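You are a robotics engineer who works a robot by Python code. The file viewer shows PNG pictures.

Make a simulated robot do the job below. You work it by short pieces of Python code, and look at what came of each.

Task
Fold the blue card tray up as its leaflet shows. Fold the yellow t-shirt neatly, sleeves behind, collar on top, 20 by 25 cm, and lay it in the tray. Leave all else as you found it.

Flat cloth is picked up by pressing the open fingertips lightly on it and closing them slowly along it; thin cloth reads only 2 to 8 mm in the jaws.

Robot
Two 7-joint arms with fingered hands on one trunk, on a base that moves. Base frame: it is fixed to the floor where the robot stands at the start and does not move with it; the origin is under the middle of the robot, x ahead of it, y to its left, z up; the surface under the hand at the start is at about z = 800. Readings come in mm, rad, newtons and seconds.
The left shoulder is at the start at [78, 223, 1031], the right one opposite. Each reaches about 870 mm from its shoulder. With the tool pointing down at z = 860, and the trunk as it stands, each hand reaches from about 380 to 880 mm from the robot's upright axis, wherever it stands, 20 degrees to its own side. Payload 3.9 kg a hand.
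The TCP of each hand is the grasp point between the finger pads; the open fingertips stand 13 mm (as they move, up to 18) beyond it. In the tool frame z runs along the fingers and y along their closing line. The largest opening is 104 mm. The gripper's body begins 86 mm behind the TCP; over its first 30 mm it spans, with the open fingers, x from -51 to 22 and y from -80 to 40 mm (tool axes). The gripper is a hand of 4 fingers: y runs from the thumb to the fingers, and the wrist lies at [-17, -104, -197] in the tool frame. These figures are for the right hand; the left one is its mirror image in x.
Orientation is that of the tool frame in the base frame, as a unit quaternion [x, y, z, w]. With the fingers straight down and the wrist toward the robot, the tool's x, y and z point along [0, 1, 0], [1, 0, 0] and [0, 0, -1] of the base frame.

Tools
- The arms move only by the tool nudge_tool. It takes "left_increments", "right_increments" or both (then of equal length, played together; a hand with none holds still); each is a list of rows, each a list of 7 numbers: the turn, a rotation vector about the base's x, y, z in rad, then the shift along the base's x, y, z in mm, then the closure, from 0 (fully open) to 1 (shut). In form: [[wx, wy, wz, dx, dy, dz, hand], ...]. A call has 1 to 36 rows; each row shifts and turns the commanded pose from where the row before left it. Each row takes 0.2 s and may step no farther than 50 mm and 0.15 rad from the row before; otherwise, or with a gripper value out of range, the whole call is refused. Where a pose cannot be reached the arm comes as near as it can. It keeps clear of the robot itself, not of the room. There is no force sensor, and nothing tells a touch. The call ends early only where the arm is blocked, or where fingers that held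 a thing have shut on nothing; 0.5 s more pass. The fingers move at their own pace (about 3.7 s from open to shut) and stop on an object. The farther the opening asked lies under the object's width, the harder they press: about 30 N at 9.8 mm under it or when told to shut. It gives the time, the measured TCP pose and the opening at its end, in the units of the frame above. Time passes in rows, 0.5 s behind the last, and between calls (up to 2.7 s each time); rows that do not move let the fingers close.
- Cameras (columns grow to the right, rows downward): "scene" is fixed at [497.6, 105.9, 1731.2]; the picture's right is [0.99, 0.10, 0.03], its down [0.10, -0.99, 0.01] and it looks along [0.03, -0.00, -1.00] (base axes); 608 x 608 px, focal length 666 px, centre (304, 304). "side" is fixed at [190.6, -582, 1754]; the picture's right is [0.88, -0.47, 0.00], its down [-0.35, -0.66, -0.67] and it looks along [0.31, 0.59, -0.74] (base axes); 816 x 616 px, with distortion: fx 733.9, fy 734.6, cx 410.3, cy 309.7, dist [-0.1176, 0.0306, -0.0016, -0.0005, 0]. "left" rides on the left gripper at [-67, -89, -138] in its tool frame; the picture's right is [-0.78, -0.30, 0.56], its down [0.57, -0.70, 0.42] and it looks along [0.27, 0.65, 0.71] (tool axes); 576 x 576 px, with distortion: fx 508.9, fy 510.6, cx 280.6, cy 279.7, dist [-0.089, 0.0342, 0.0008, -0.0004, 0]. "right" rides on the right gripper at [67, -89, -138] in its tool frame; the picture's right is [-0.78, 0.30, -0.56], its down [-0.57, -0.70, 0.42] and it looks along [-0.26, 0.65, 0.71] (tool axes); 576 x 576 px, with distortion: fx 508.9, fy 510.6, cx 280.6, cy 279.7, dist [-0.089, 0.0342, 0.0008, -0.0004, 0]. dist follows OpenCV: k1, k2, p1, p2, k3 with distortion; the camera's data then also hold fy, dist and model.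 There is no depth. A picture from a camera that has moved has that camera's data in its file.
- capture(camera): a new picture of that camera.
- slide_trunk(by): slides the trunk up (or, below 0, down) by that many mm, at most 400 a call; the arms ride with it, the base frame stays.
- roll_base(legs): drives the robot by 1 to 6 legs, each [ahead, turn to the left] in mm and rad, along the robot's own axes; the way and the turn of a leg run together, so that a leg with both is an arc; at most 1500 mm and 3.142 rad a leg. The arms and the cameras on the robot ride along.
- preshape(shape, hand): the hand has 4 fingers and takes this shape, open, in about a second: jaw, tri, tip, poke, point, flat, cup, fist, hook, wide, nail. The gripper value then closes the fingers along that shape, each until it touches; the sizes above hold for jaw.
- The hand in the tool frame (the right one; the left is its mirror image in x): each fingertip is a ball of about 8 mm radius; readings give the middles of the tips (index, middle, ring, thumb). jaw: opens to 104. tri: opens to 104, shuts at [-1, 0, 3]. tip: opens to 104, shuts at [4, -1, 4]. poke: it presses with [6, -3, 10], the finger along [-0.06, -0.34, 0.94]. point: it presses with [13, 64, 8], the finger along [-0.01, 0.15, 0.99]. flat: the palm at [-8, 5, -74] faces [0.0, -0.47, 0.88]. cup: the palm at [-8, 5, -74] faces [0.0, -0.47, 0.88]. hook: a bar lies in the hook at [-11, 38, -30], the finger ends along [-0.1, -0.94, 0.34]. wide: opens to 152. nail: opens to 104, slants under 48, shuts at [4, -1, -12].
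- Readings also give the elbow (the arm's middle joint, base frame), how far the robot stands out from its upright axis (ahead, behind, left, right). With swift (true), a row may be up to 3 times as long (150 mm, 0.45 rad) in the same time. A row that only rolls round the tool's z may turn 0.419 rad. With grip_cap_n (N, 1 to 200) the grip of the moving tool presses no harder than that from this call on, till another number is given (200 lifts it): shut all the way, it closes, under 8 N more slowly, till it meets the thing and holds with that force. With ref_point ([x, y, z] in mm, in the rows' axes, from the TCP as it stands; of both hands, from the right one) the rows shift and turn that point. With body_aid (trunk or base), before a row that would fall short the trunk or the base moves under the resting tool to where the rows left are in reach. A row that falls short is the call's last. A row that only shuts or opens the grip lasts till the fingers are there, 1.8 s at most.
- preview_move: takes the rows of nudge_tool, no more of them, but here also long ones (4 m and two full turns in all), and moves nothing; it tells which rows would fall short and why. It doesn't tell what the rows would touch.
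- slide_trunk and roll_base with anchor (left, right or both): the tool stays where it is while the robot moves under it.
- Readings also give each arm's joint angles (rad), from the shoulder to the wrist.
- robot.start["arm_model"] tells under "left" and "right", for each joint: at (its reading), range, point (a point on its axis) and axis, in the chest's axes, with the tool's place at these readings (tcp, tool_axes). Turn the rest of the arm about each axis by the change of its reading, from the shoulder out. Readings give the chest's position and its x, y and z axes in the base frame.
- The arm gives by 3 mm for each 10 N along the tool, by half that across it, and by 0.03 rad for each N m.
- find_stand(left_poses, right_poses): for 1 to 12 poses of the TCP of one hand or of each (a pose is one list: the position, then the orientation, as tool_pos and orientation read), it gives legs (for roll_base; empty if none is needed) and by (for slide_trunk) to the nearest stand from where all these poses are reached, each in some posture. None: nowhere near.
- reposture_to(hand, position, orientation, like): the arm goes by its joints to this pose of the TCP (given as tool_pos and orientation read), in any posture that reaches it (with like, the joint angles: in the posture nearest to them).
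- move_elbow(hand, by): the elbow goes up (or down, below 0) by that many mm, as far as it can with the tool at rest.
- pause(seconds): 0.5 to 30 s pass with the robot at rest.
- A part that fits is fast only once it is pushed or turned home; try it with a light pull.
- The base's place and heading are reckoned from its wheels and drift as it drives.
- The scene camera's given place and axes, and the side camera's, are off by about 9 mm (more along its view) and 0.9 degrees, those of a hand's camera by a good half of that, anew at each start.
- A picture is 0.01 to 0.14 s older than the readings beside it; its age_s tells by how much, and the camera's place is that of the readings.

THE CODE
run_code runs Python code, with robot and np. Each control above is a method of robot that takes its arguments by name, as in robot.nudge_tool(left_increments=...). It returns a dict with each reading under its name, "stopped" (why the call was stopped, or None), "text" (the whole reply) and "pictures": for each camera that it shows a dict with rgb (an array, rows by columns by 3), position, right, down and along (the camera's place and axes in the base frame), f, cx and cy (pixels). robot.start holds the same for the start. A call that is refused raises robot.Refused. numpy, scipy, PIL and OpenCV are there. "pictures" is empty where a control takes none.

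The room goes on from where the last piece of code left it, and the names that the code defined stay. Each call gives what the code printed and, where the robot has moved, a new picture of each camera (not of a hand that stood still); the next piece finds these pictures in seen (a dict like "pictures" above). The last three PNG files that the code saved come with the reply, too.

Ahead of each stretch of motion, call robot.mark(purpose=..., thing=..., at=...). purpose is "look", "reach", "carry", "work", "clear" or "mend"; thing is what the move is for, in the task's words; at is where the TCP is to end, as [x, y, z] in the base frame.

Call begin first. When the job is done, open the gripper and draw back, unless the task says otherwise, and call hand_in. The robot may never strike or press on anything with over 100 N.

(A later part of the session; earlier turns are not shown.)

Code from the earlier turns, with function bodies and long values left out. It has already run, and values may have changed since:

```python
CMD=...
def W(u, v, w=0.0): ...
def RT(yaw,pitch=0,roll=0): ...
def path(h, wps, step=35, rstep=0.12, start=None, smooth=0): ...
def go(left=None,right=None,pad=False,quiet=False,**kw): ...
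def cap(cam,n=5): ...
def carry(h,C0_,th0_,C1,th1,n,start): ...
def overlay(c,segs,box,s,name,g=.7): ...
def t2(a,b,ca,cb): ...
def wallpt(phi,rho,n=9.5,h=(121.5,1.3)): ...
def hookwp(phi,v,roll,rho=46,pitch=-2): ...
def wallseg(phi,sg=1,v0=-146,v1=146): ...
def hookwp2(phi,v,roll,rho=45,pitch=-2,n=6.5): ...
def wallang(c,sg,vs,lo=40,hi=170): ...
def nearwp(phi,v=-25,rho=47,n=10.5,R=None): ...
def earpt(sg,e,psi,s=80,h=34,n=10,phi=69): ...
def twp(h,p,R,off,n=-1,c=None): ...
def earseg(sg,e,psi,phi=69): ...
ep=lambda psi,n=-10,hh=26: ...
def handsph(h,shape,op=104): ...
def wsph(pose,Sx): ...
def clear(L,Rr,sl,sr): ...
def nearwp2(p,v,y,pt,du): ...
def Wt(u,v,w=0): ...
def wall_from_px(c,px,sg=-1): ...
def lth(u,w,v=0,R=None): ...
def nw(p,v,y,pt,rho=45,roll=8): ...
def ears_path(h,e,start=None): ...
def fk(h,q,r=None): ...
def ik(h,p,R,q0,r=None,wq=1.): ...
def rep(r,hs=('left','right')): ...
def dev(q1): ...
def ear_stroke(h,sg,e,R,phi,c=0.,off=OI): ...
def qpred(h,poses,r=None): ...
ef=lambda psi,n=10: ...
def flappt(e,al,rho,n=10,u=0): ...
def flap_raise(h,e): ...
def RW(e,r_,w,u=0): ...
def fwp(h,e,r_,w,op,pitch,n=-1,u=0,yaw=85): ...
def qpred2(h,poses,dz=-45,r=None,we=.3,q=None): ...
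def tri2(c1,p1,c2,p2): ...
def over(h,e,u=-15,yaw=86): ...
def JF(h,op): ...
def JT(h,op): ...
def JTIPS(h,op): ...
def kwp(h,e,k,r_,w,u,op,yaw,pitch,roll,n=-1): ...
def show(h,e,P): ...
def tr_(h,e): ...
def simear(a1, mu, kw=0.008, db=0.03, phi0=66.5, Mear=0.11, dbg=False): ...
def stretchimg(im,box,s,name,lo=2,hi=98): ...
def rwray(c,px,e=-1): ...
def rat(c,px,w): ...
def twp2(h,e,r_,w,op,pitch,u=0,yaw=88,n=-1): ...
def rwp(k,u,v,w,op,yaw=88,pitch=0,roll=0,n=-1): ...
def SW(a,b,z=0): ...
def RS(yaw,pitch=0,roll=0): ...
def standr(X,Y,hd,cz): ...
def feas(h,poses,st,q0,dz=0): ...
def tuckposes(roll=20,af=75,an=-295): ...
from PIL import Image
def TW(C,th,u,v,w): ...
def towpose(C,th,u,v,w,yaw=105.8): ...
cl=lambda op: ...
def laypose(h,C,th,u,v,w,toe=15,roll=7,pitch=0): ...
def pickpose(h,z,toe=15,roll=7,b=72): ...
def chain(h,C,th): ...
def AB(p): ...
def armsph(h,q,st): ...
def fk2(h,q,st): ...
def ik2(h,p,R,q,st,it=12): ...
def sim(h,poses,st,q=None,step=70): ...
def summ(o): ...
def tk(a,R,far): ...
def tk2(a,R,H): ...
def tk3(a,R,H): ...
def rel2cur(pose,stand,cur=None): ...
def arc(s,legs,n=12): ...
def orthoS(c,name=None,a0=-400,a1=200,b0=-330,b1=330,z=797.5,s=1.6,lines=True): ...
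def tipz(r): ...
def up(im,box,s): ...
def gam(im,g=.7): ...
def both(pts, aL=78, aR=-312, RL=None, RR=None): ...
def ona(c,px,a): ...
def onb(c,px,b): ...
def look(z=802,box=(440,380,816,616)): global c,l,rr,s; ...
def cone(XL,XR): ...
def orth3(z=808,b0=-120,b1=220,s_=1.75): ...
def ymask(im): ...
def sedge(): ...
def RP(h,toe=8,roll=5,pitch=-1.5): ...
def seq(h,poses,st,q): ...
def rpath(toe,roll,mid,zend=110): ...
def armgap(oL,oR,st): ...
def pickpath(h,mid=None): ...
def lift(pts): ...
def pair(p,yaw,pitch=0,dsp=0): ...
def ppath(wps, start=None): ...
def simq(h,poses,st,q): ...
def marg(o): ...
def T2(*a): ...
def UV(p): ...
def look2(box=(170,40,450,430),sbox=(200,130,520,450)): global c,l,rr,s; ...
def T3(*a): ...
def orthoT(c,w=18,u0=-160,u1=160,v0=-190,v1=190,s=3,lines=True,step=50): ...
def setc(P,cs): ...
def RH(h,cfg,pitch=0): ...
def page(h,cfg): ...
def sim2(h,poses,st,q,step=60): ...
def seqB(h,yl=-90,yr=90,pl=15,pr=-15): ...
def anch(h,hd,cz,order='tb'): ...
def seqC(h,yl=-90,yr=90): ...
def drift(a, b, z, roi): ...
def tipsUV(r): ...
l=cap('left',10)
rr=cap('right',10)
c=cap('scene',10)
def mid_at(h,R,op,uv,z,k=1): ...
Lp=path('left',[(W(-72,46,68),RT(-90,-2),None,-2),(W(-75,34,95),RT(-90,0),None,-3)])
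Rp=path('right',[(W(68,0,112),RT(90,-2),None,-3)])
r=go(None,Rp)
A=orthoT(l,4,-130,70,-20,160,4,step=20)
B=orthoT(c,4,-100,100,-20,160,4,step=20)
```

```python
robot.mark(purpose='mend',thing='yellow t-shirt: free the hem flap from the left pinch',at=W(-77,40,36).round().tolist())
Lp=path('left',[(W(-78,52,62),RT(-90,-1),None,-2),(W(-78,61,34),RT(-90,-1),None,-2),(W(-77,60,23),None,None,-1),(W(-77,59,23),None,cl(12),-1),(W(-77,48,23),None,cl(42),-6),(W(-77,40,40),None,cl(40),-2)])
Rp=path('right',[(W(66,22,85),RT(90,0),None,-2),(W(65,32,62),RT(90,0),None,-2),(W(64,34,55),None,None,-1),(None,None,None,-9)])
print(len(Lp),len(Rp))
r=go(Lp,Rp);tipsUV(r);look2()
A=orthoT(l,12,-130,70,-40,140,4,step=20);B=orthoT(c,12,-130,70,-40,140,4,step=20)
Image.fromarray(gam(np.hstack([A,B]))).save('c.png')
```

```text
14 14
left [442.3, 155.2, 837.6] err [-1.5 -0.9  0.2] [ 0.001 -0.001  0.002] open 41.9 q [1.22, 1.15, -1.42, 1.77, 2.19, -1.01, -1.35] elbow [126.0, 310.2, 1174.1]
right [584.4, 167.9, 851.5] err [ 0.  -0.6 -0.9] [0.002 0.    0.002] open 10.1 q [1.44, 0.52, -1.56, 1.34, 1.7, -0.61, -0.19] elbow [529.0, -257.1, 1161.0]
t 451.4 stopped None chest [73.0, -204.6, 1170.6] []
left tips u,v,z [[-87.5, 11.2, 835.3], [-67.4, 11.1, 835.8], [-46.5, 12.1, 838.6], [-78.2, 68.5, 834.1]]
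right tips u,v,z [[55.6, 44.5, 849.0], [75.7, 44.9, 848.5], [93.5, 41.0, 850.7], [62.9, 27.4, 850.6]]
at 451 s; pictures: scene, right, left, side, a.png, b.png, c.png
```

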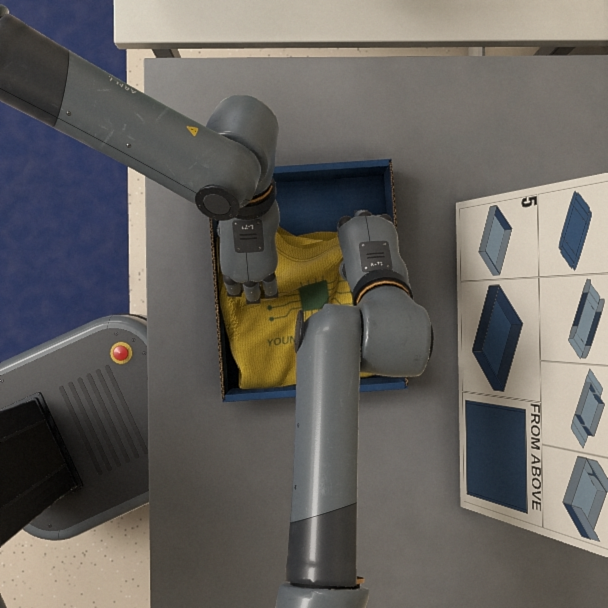

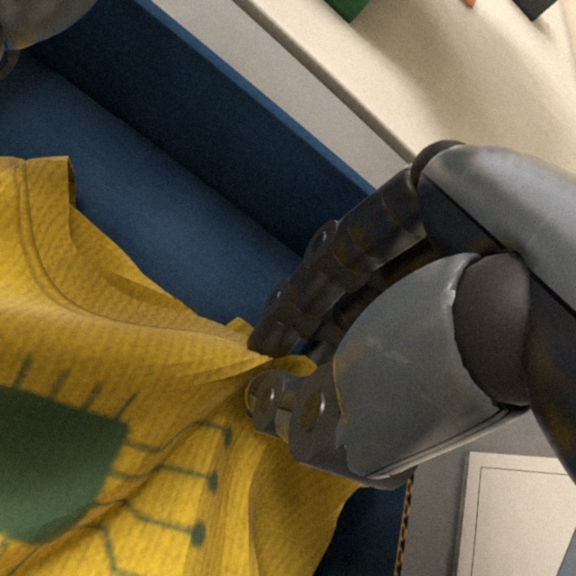

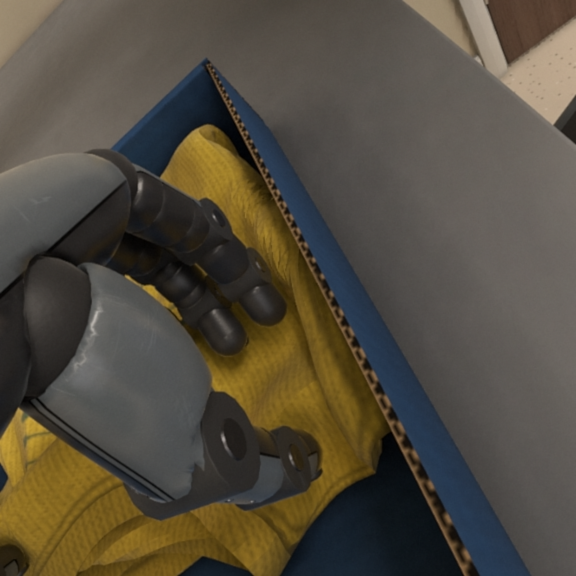

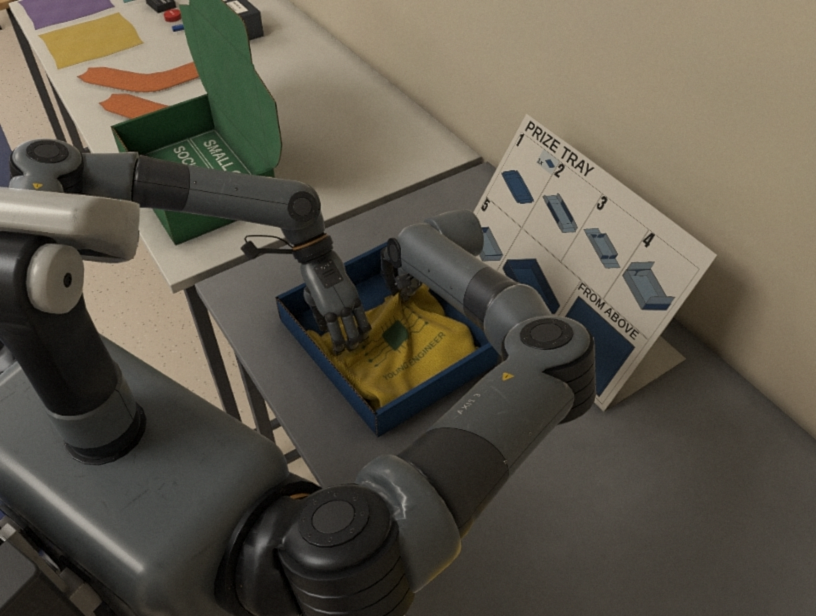

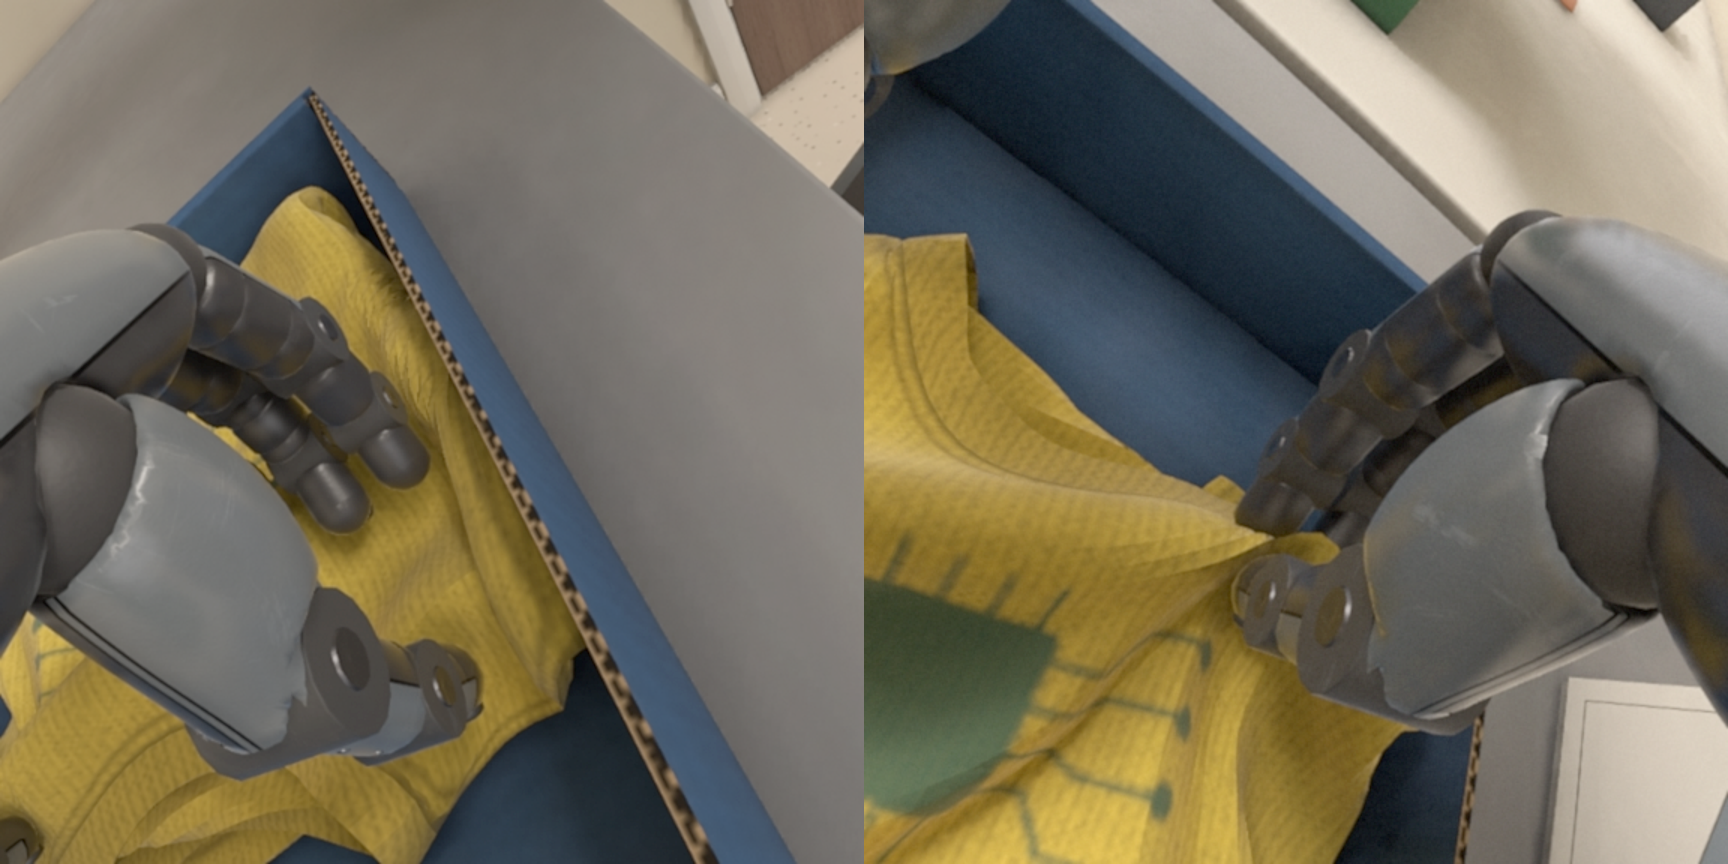

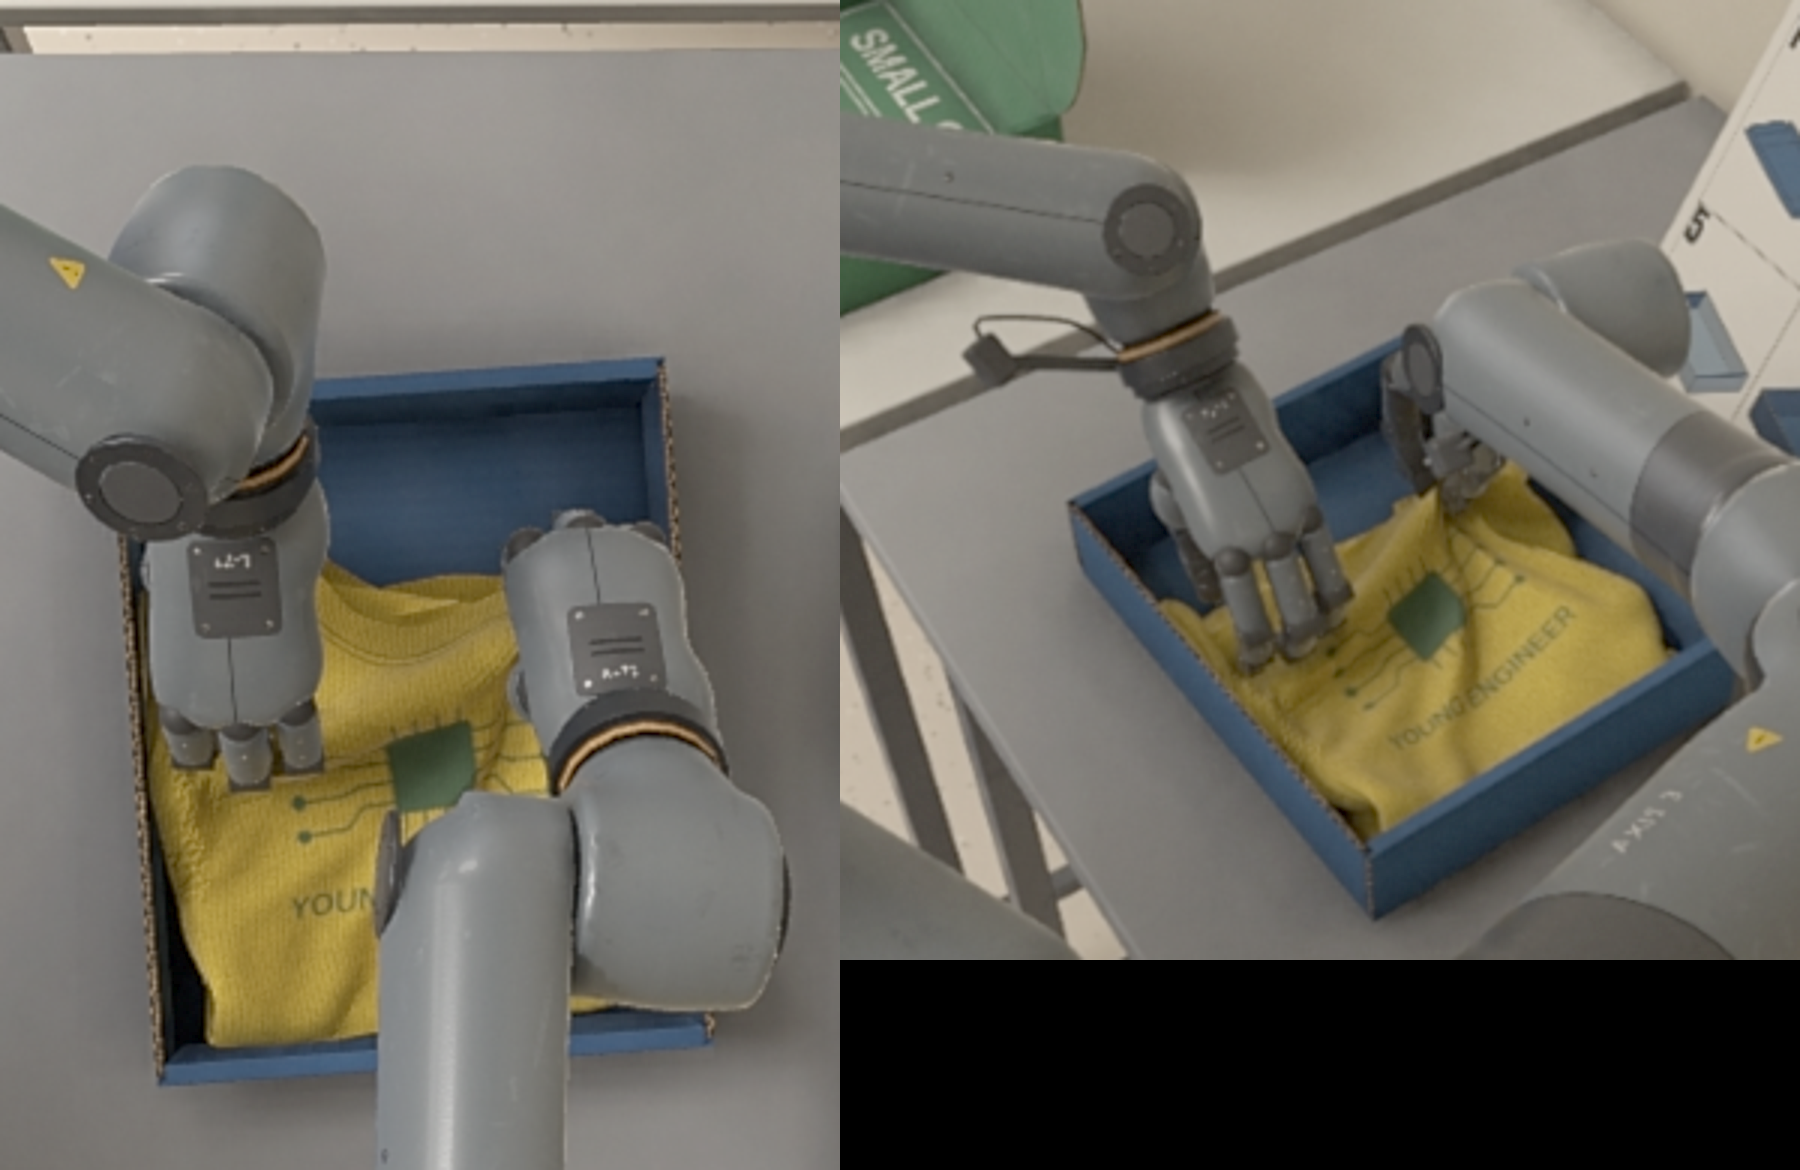

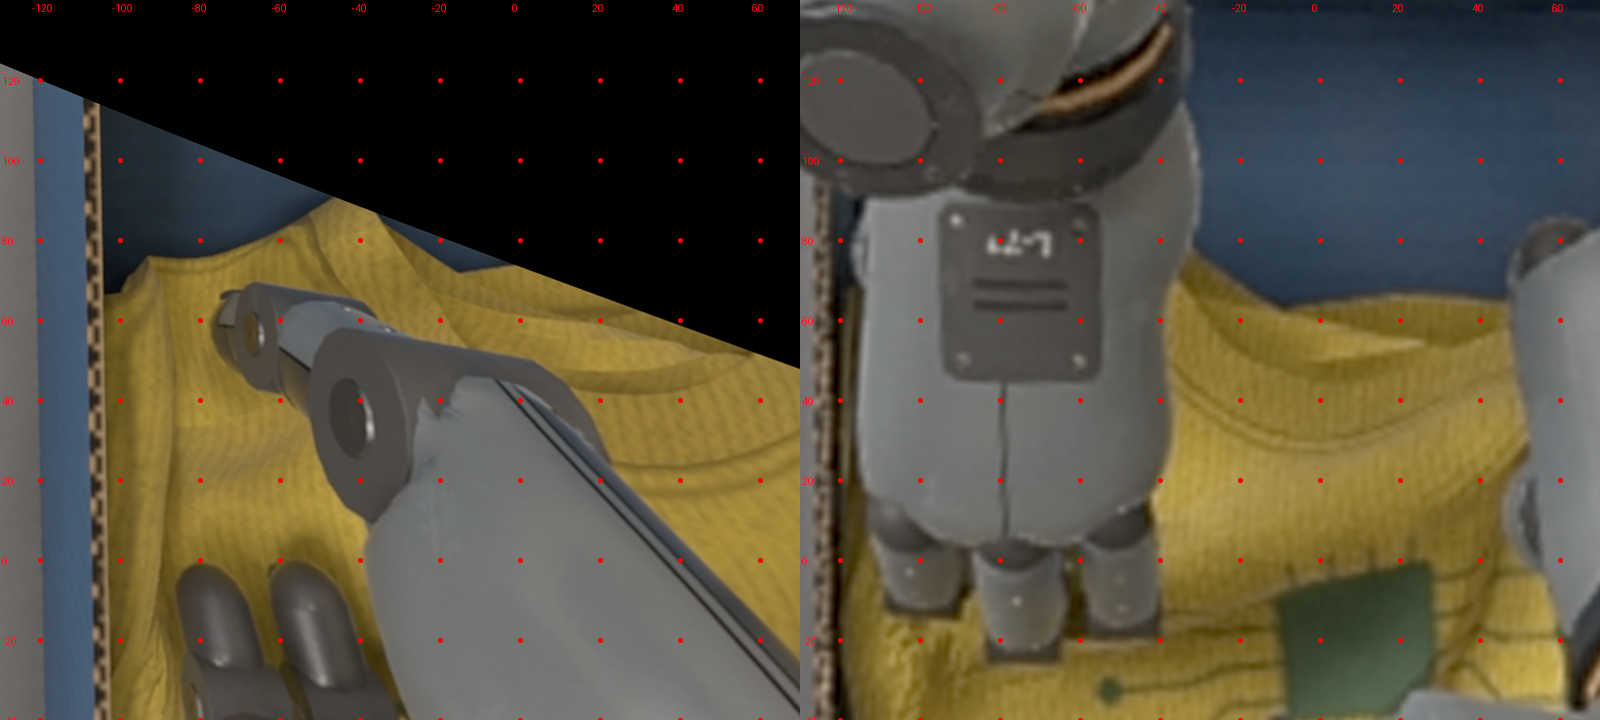

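```python
robot.mark(purpose='mend',thing='yellow t-shirt: pinch the top layer of the left shoulder',at=W(-75,26,21).round().tolist())
Rl=RT(-90,0)
Lp=path('left',[(W(-75,27,34),Rl,cl(40),-1),(W(-75,26,19.5),Rl,None,-3)])
r=go(Lp,None);tipsUV(r)
e=np.array(r['left_tool_pos'])[2]-CMD['left'][0][2];w0=19.5+(e-2.5 if e>1 else -2.5);print(e,w0)
Lp=path('left',[(W(-75,26,w0),Rl,None,-1),(W(-75,26,w0+1),Rl,1,-10),(None,None,None,-2)])
r=go(Lp,None);tipsUV(r)
robot.mark(purpose='mend',thing='yellow t-shirt: turn its top half back over the near wall',at=W(-77,-5,100).round().tolist())
Lp=path('left',[(W(-75,25,40),Rl,None,-2),(W(-77,14,72),None,None,-2),(W(-77,-5,100),RT(-90,2),None,-2)])
Rp=path('right',[(W(66,32,62),None,None,-2),(W(68,20,85),None,None,-2),(W(68,0,110),RT(90,-2),None,-2)])
r=go(Lp,Rp);look2()
A=orthoT(l,4,-130,70,-40,140,4,step=20);B=orthoT(c,4,-100,100,-40,140,4,step=20)
Image.fromarray(gam(np.hstack([A,B]))).save('c.png')
```

```text
left [446.3, 141.5, 819.7] err [-1.3 -1.   2.8] [ 0.    -0.002  0.002] open 40.7 q [1.2, 1.1, -1.44, 1.77, 2.13, -0.97, -1.31] elbow [136.0, 306.9, 1164.9]
t 452.7 stopped None chest [72.2, -205.1, 1170.6] []
left tips u,v,z [[-85.3, -2.2, 815.7], [-65.3, -1.9, 817.0], [-44.4, -2.0, 820.3], [-76.0, 54.4, 816.7]]
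right tips u,v,z [[55.0, 44.4, 849.8], [75.1, 44.8, 849.3], [92.9, 40.9, 851.5], [62.2, 27.3, 851.4]]
2.800000000000068 19.800000000000068
left [446.9, 141.3, 820.4] err [-0.7 -1.2  2.2] [ 0.    -0.004  0.002] open 5.8 q [1.23, 1.1, -1.47, 1.77, 2.15, -0.96, -1.32] elbow [138.1, 305.9, 1170.0]
t 456.0 stopped None chest [72.8, -204.9, 1169.4] []
left tips u,v,z [[-84.5, 12.9, 817.1], [-65.0, 14.0, 816.1], [-46.3, 19.9, 819.7], [-76.1, 31.7, 819.6]]
right tips u,v,z [[55.2, 44.4, 849.7], [75.3, 44.7, 849.2], [93.1, 40.8, 851.4], [62.4, 27.3, 851.3]]
left [448.4, 111.0, 897.7] err [-1.2 -0.5  0.3] [-0.003  0.003  0.006] open 2.3 q [1.36, 1.17, -1.43, 1.93, 2.15, -1.0, -1.12] elbow [133.0, 307.0, 1207.9]
right [593.4, 134.4, 906.7] err [ 0.6 -0.9 -0.7] [-0.003  0.002 -0.   ] open 10.1 q [1.48, 0.72, -1.52, 1.54, 1.73, -0.64, -0.17] elbow [542.1, -305.0, 1192.7]
t 457.8 stopped None chest [73.3, -203.9, 1170.6] []
at 458 s; pictures: scene, right, left, side, a.png, b.png, c.png
```

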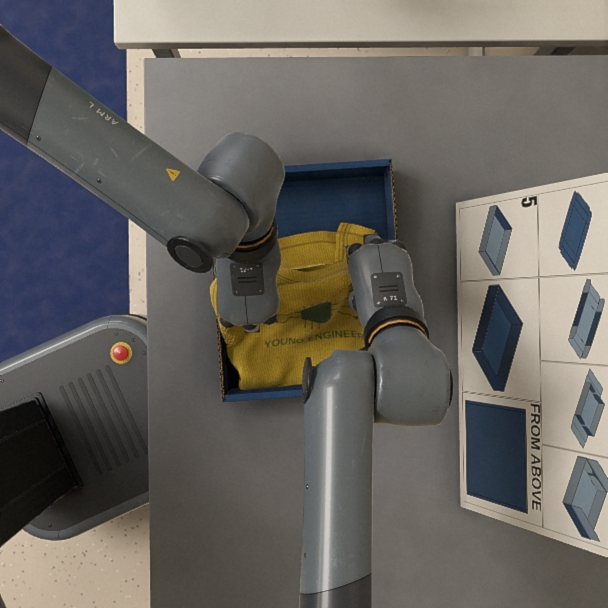

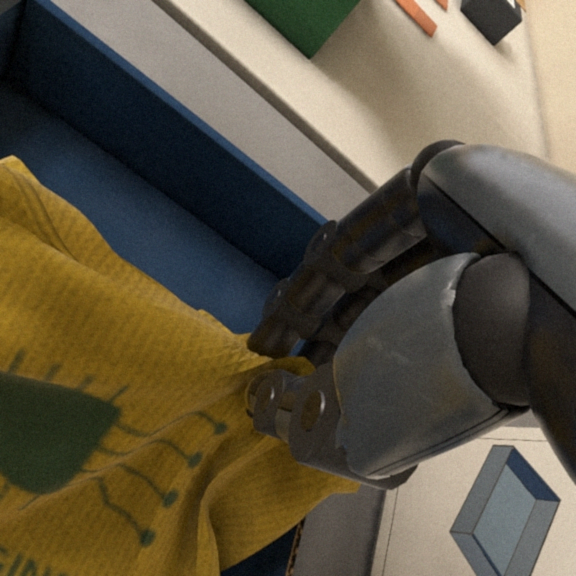

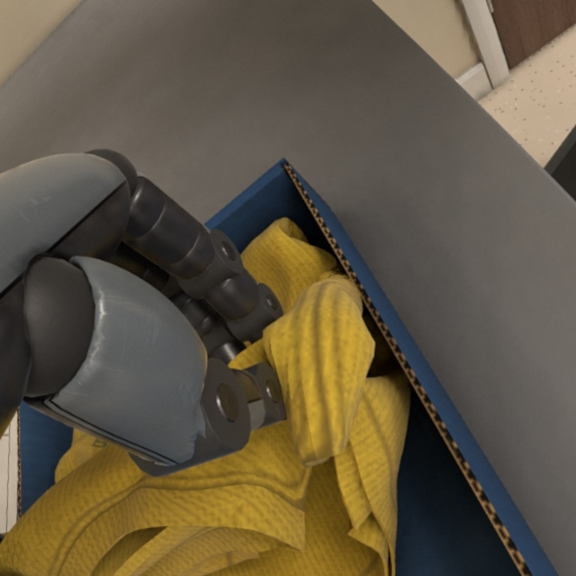

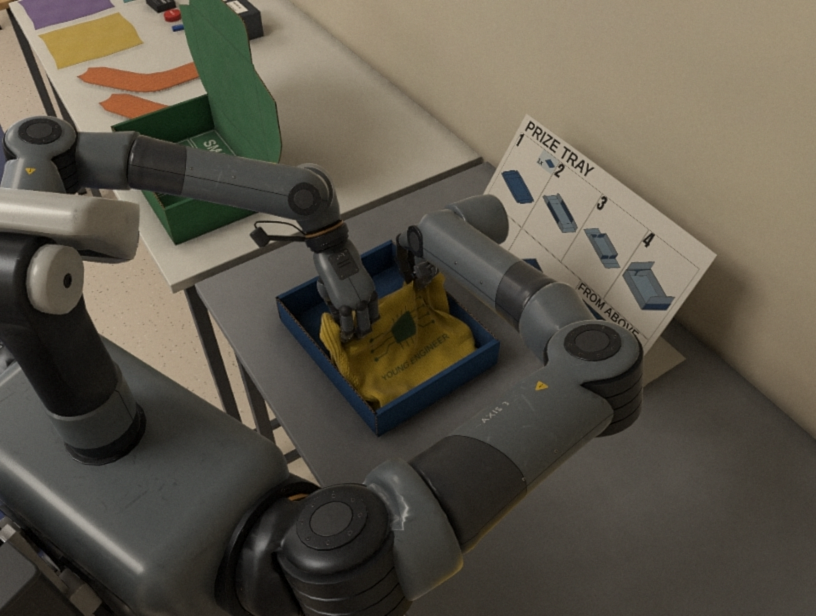

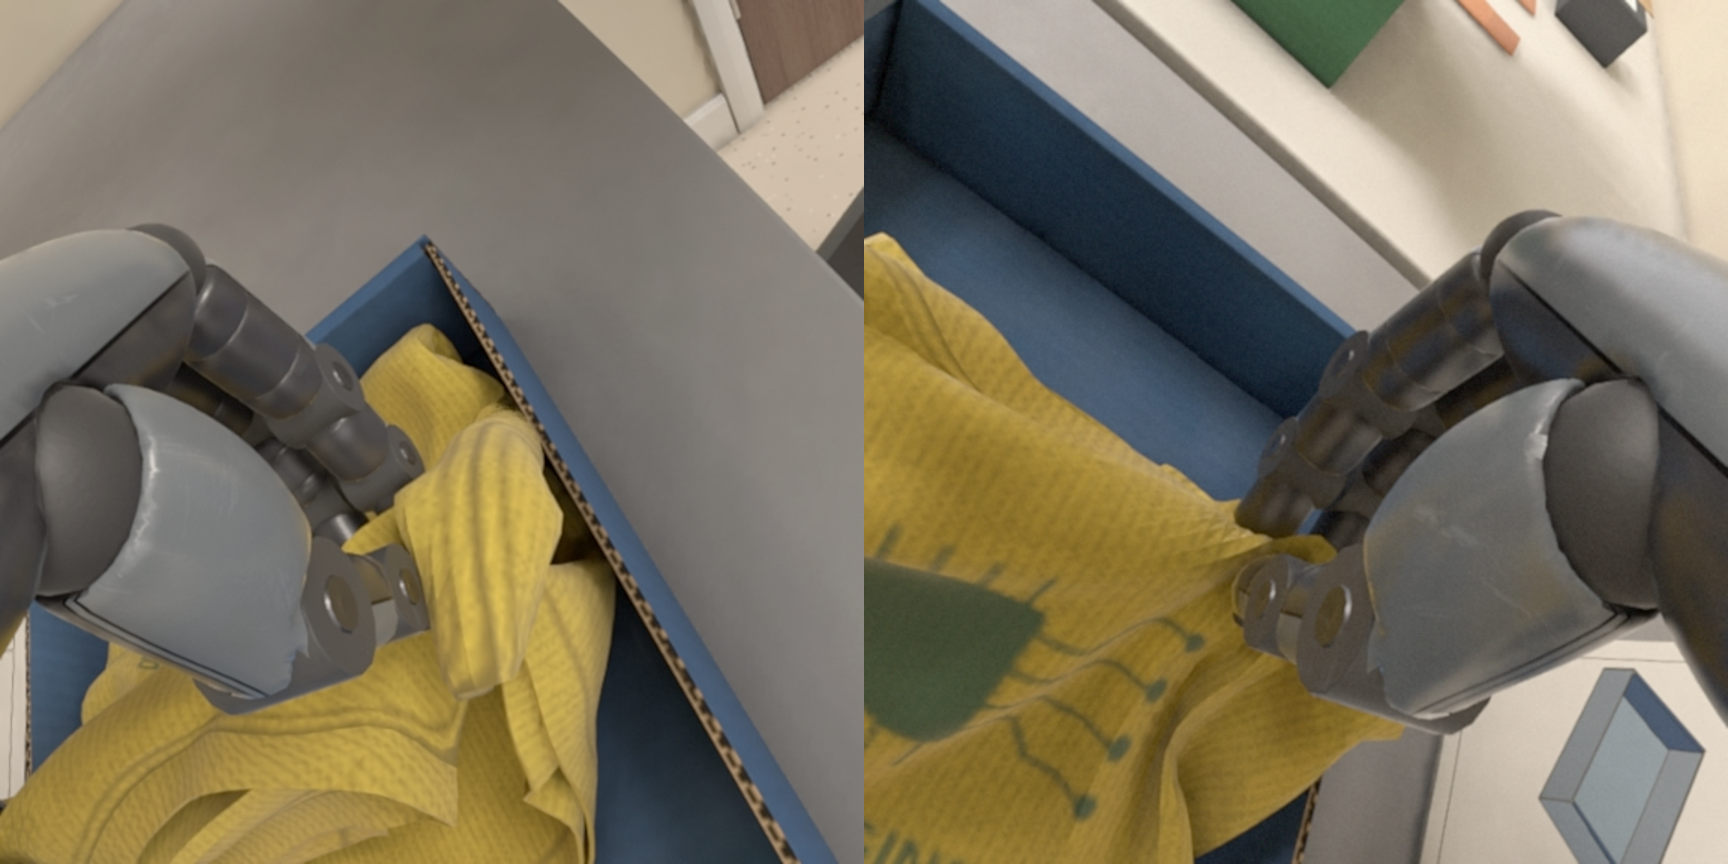

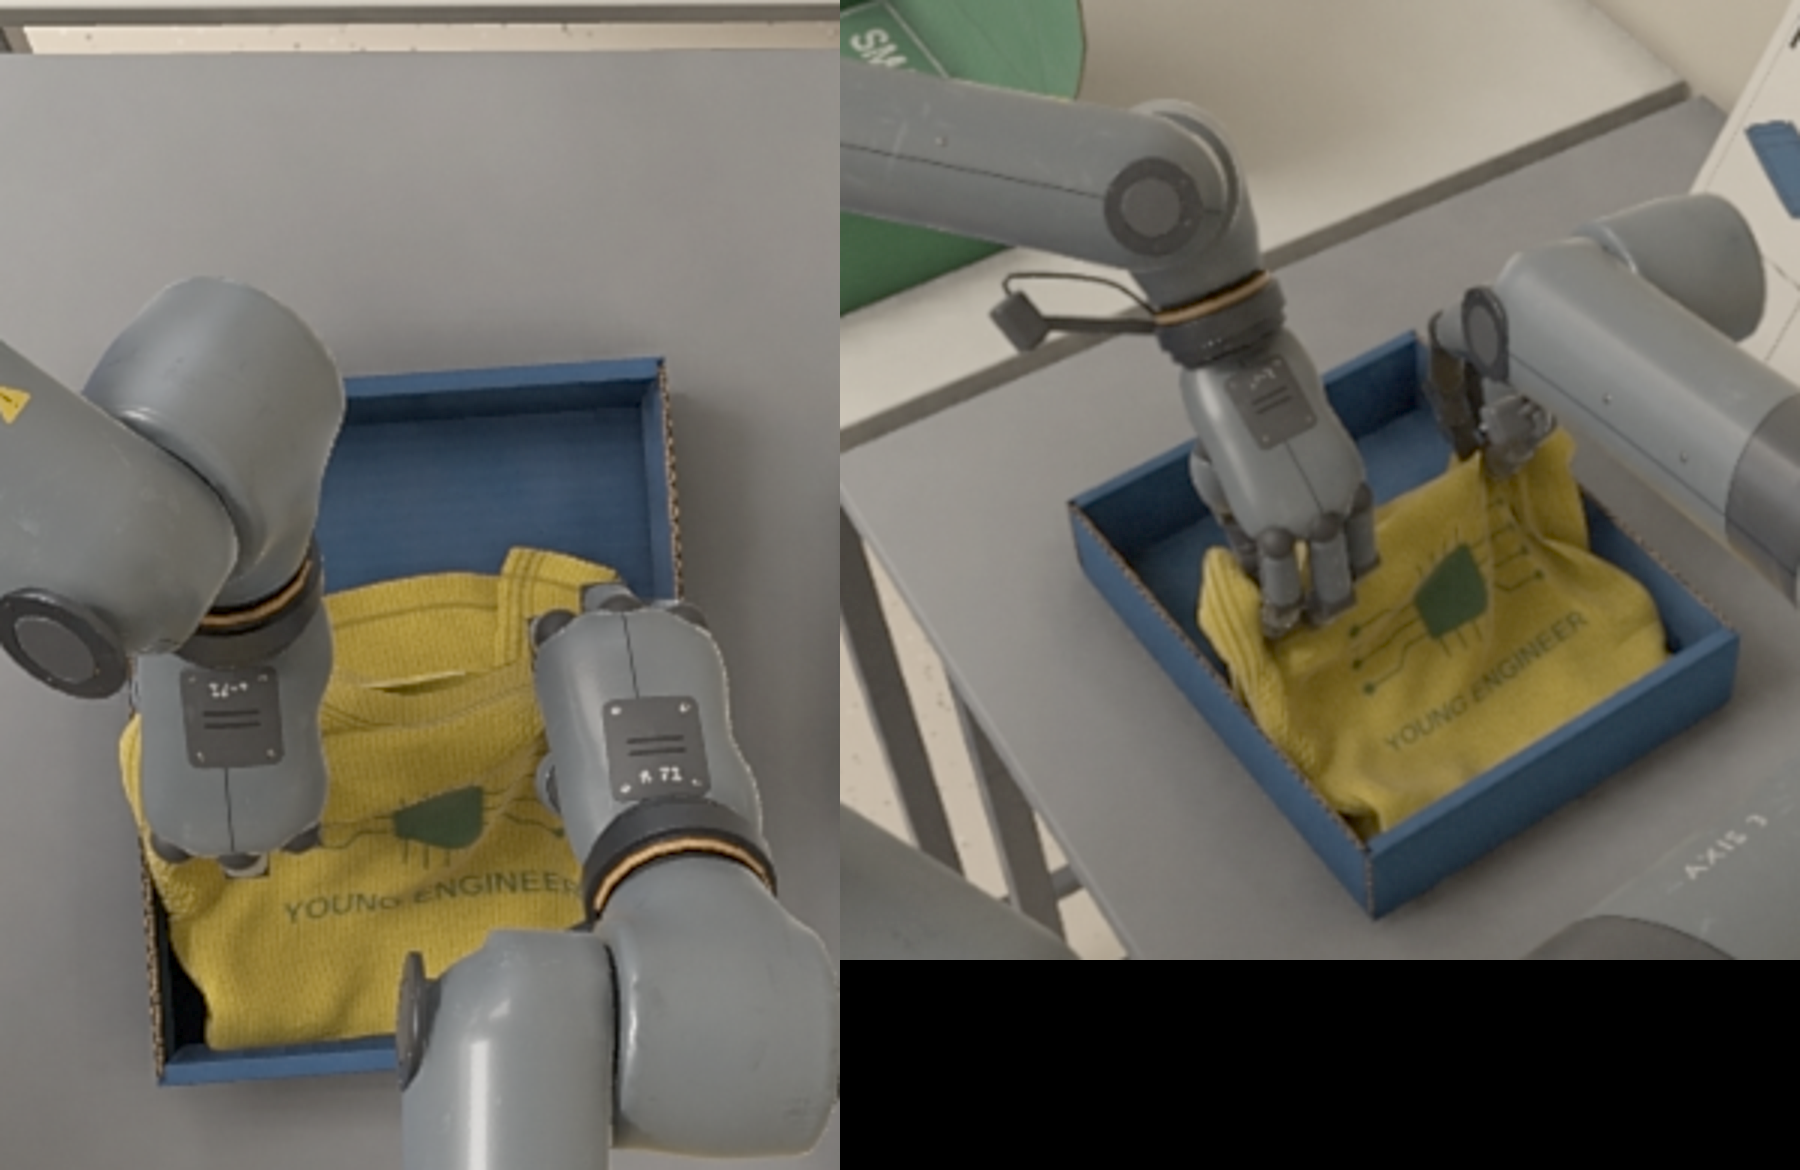

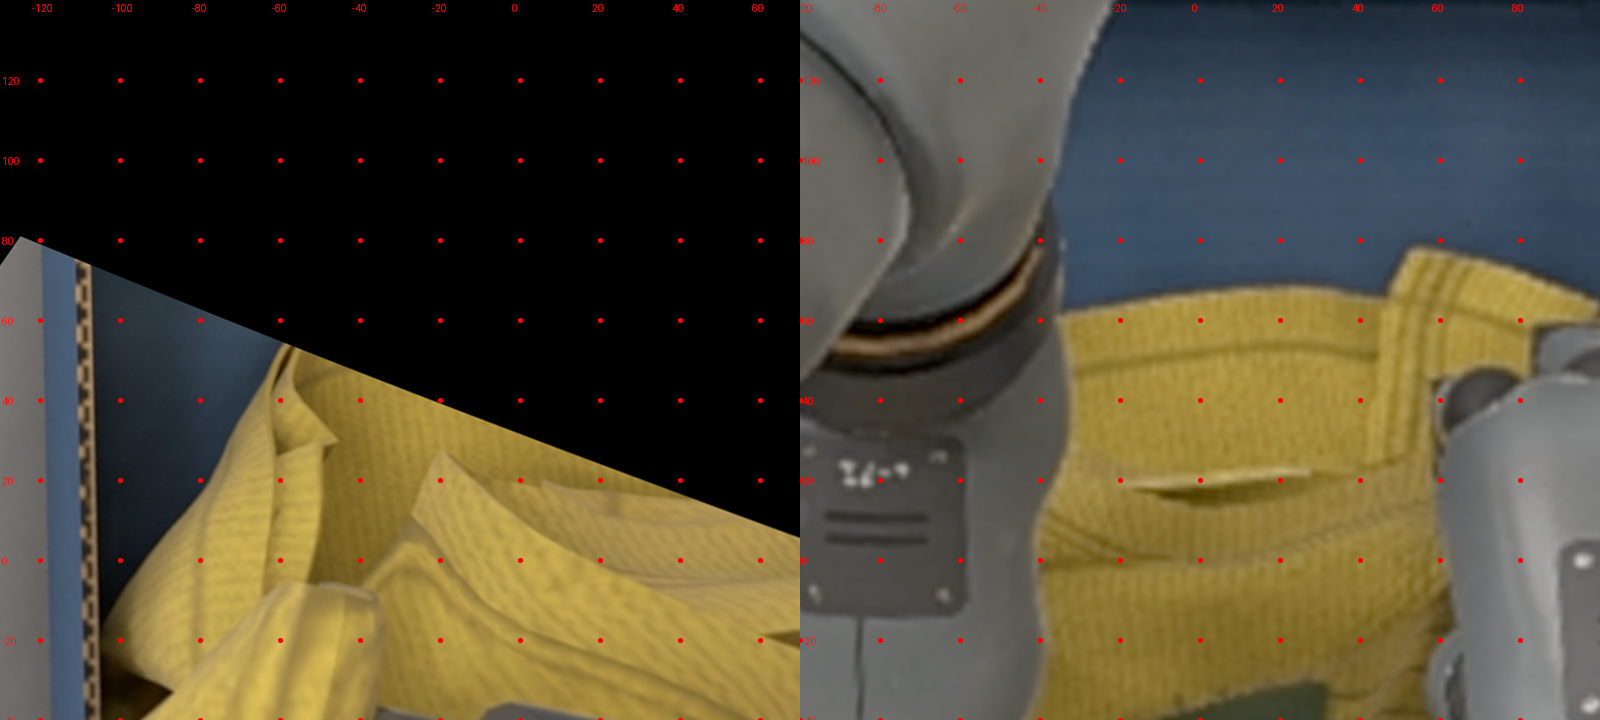

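```python
l=cap('left',16);s=cap('side',16)
Image.fromarray(gam(up(l['rgb'],(220,200,440,576),4),.55)).save('a.png')
Image.fromarray(gam(up(s['rgb'],(295,290,415,425),9),.55)).save('b.png')
```

```text
at 458 s; pictures: a.png, b.png
```

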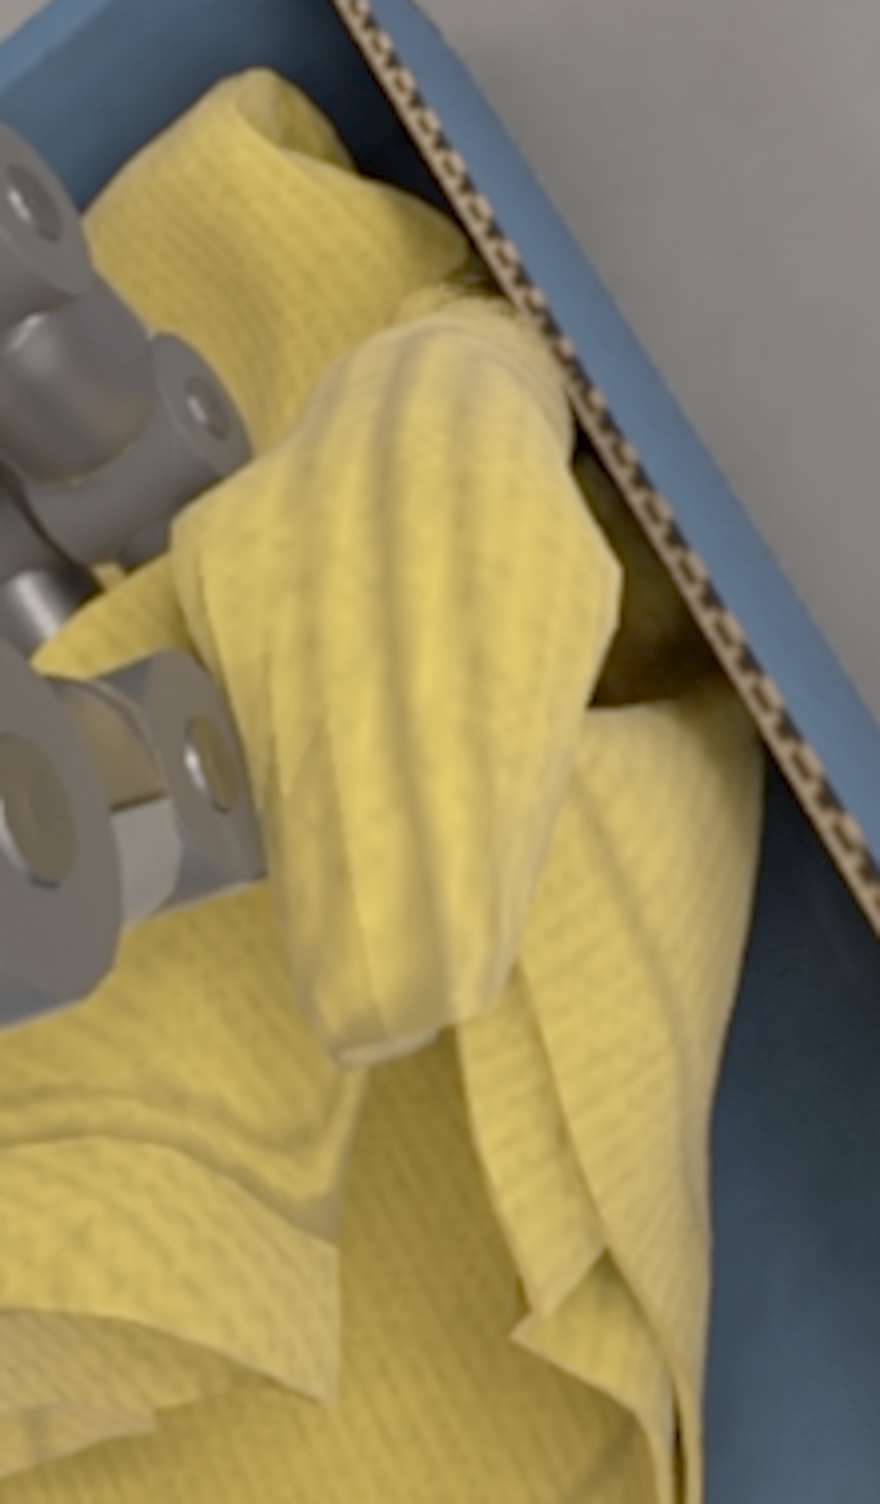

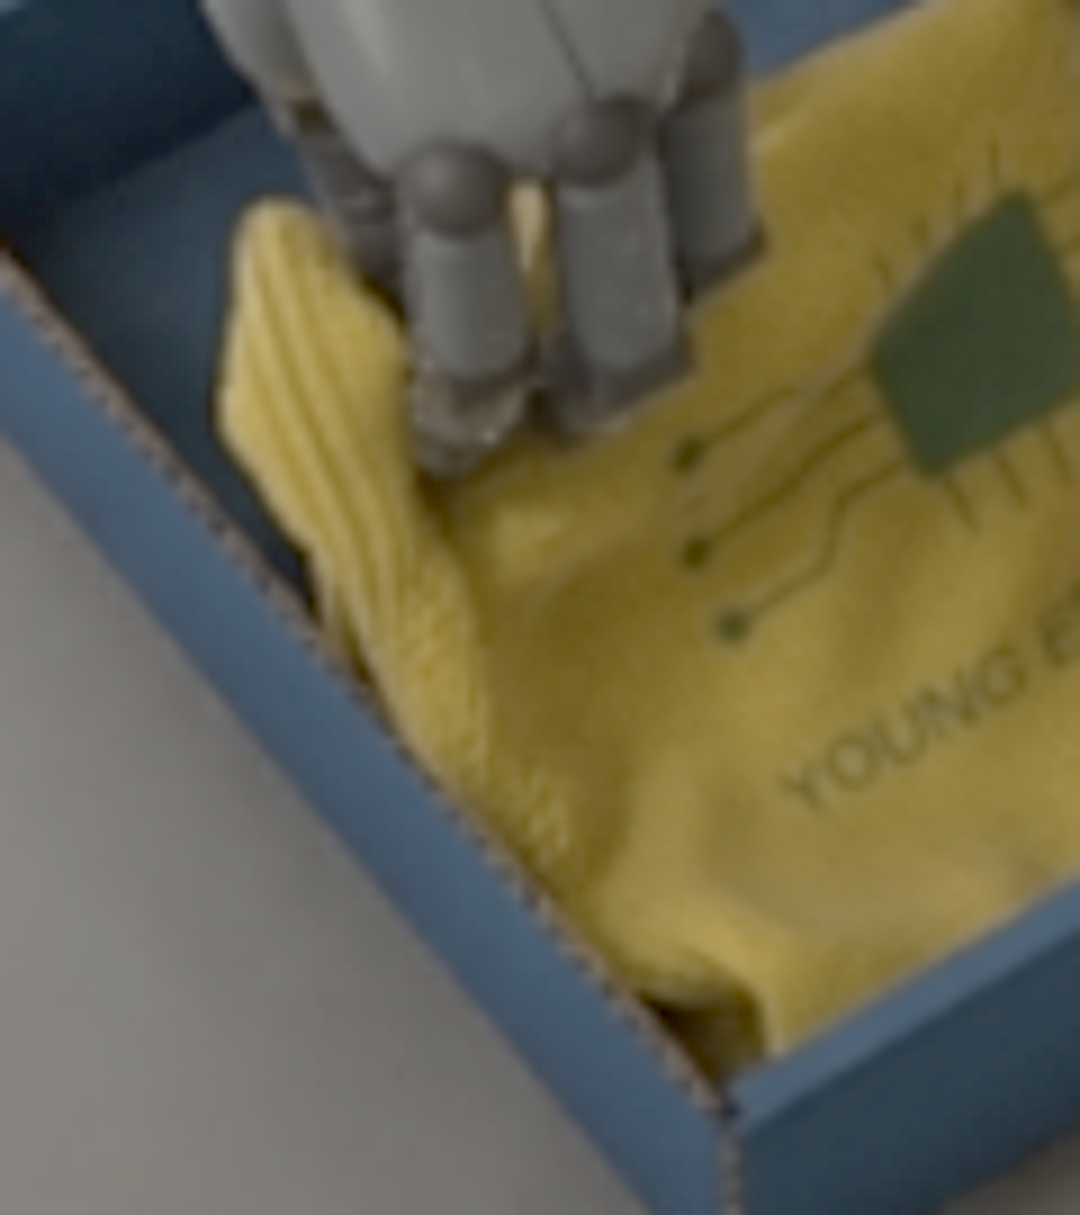

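```python
robot.mark(purpose='mend',thing='yellow t-shirt: turn its top half back over the near wall',at=W(-77,-62,162).round().tolist())
Lp=path('left',[(W(-77,-25,134),RT(-90,5),None,-2),(W(-77,-62,162),RT(-90,9),None,-3)])
Rp=path('right',[(W(68,-25,134),RT(90,-5),None,-2),(W(68,-62,162),RT(90,-9),None,-3)])
r=go(Lp,Rp);look2()
```

```text
left [456.2, 55.1, 959.9] err [-0.8  0.1  0.5] [-0.    -0.004 -0.   ] open 1.4 q [1.55, 1.1, -1.44, 2.05, 2.06, -1.04, -0.81] elbow [160.0, 292.1, 1245.0]
right [600.6, 73.8, 958.4] err [-0.2  0.  -1. ] [-0.002 -0.003  0.006] open 10.1 q [1.43, 1.02, -1.42, 1.81, 1.8, -0.6, -0.24] elbow [543.0, -390.2, 1209.2]
t 459.7 stopped None chest [73.0, -204.1, 1171.0] []
at 460 s; pictures: scene, right, left, side, a.png, b.png
```

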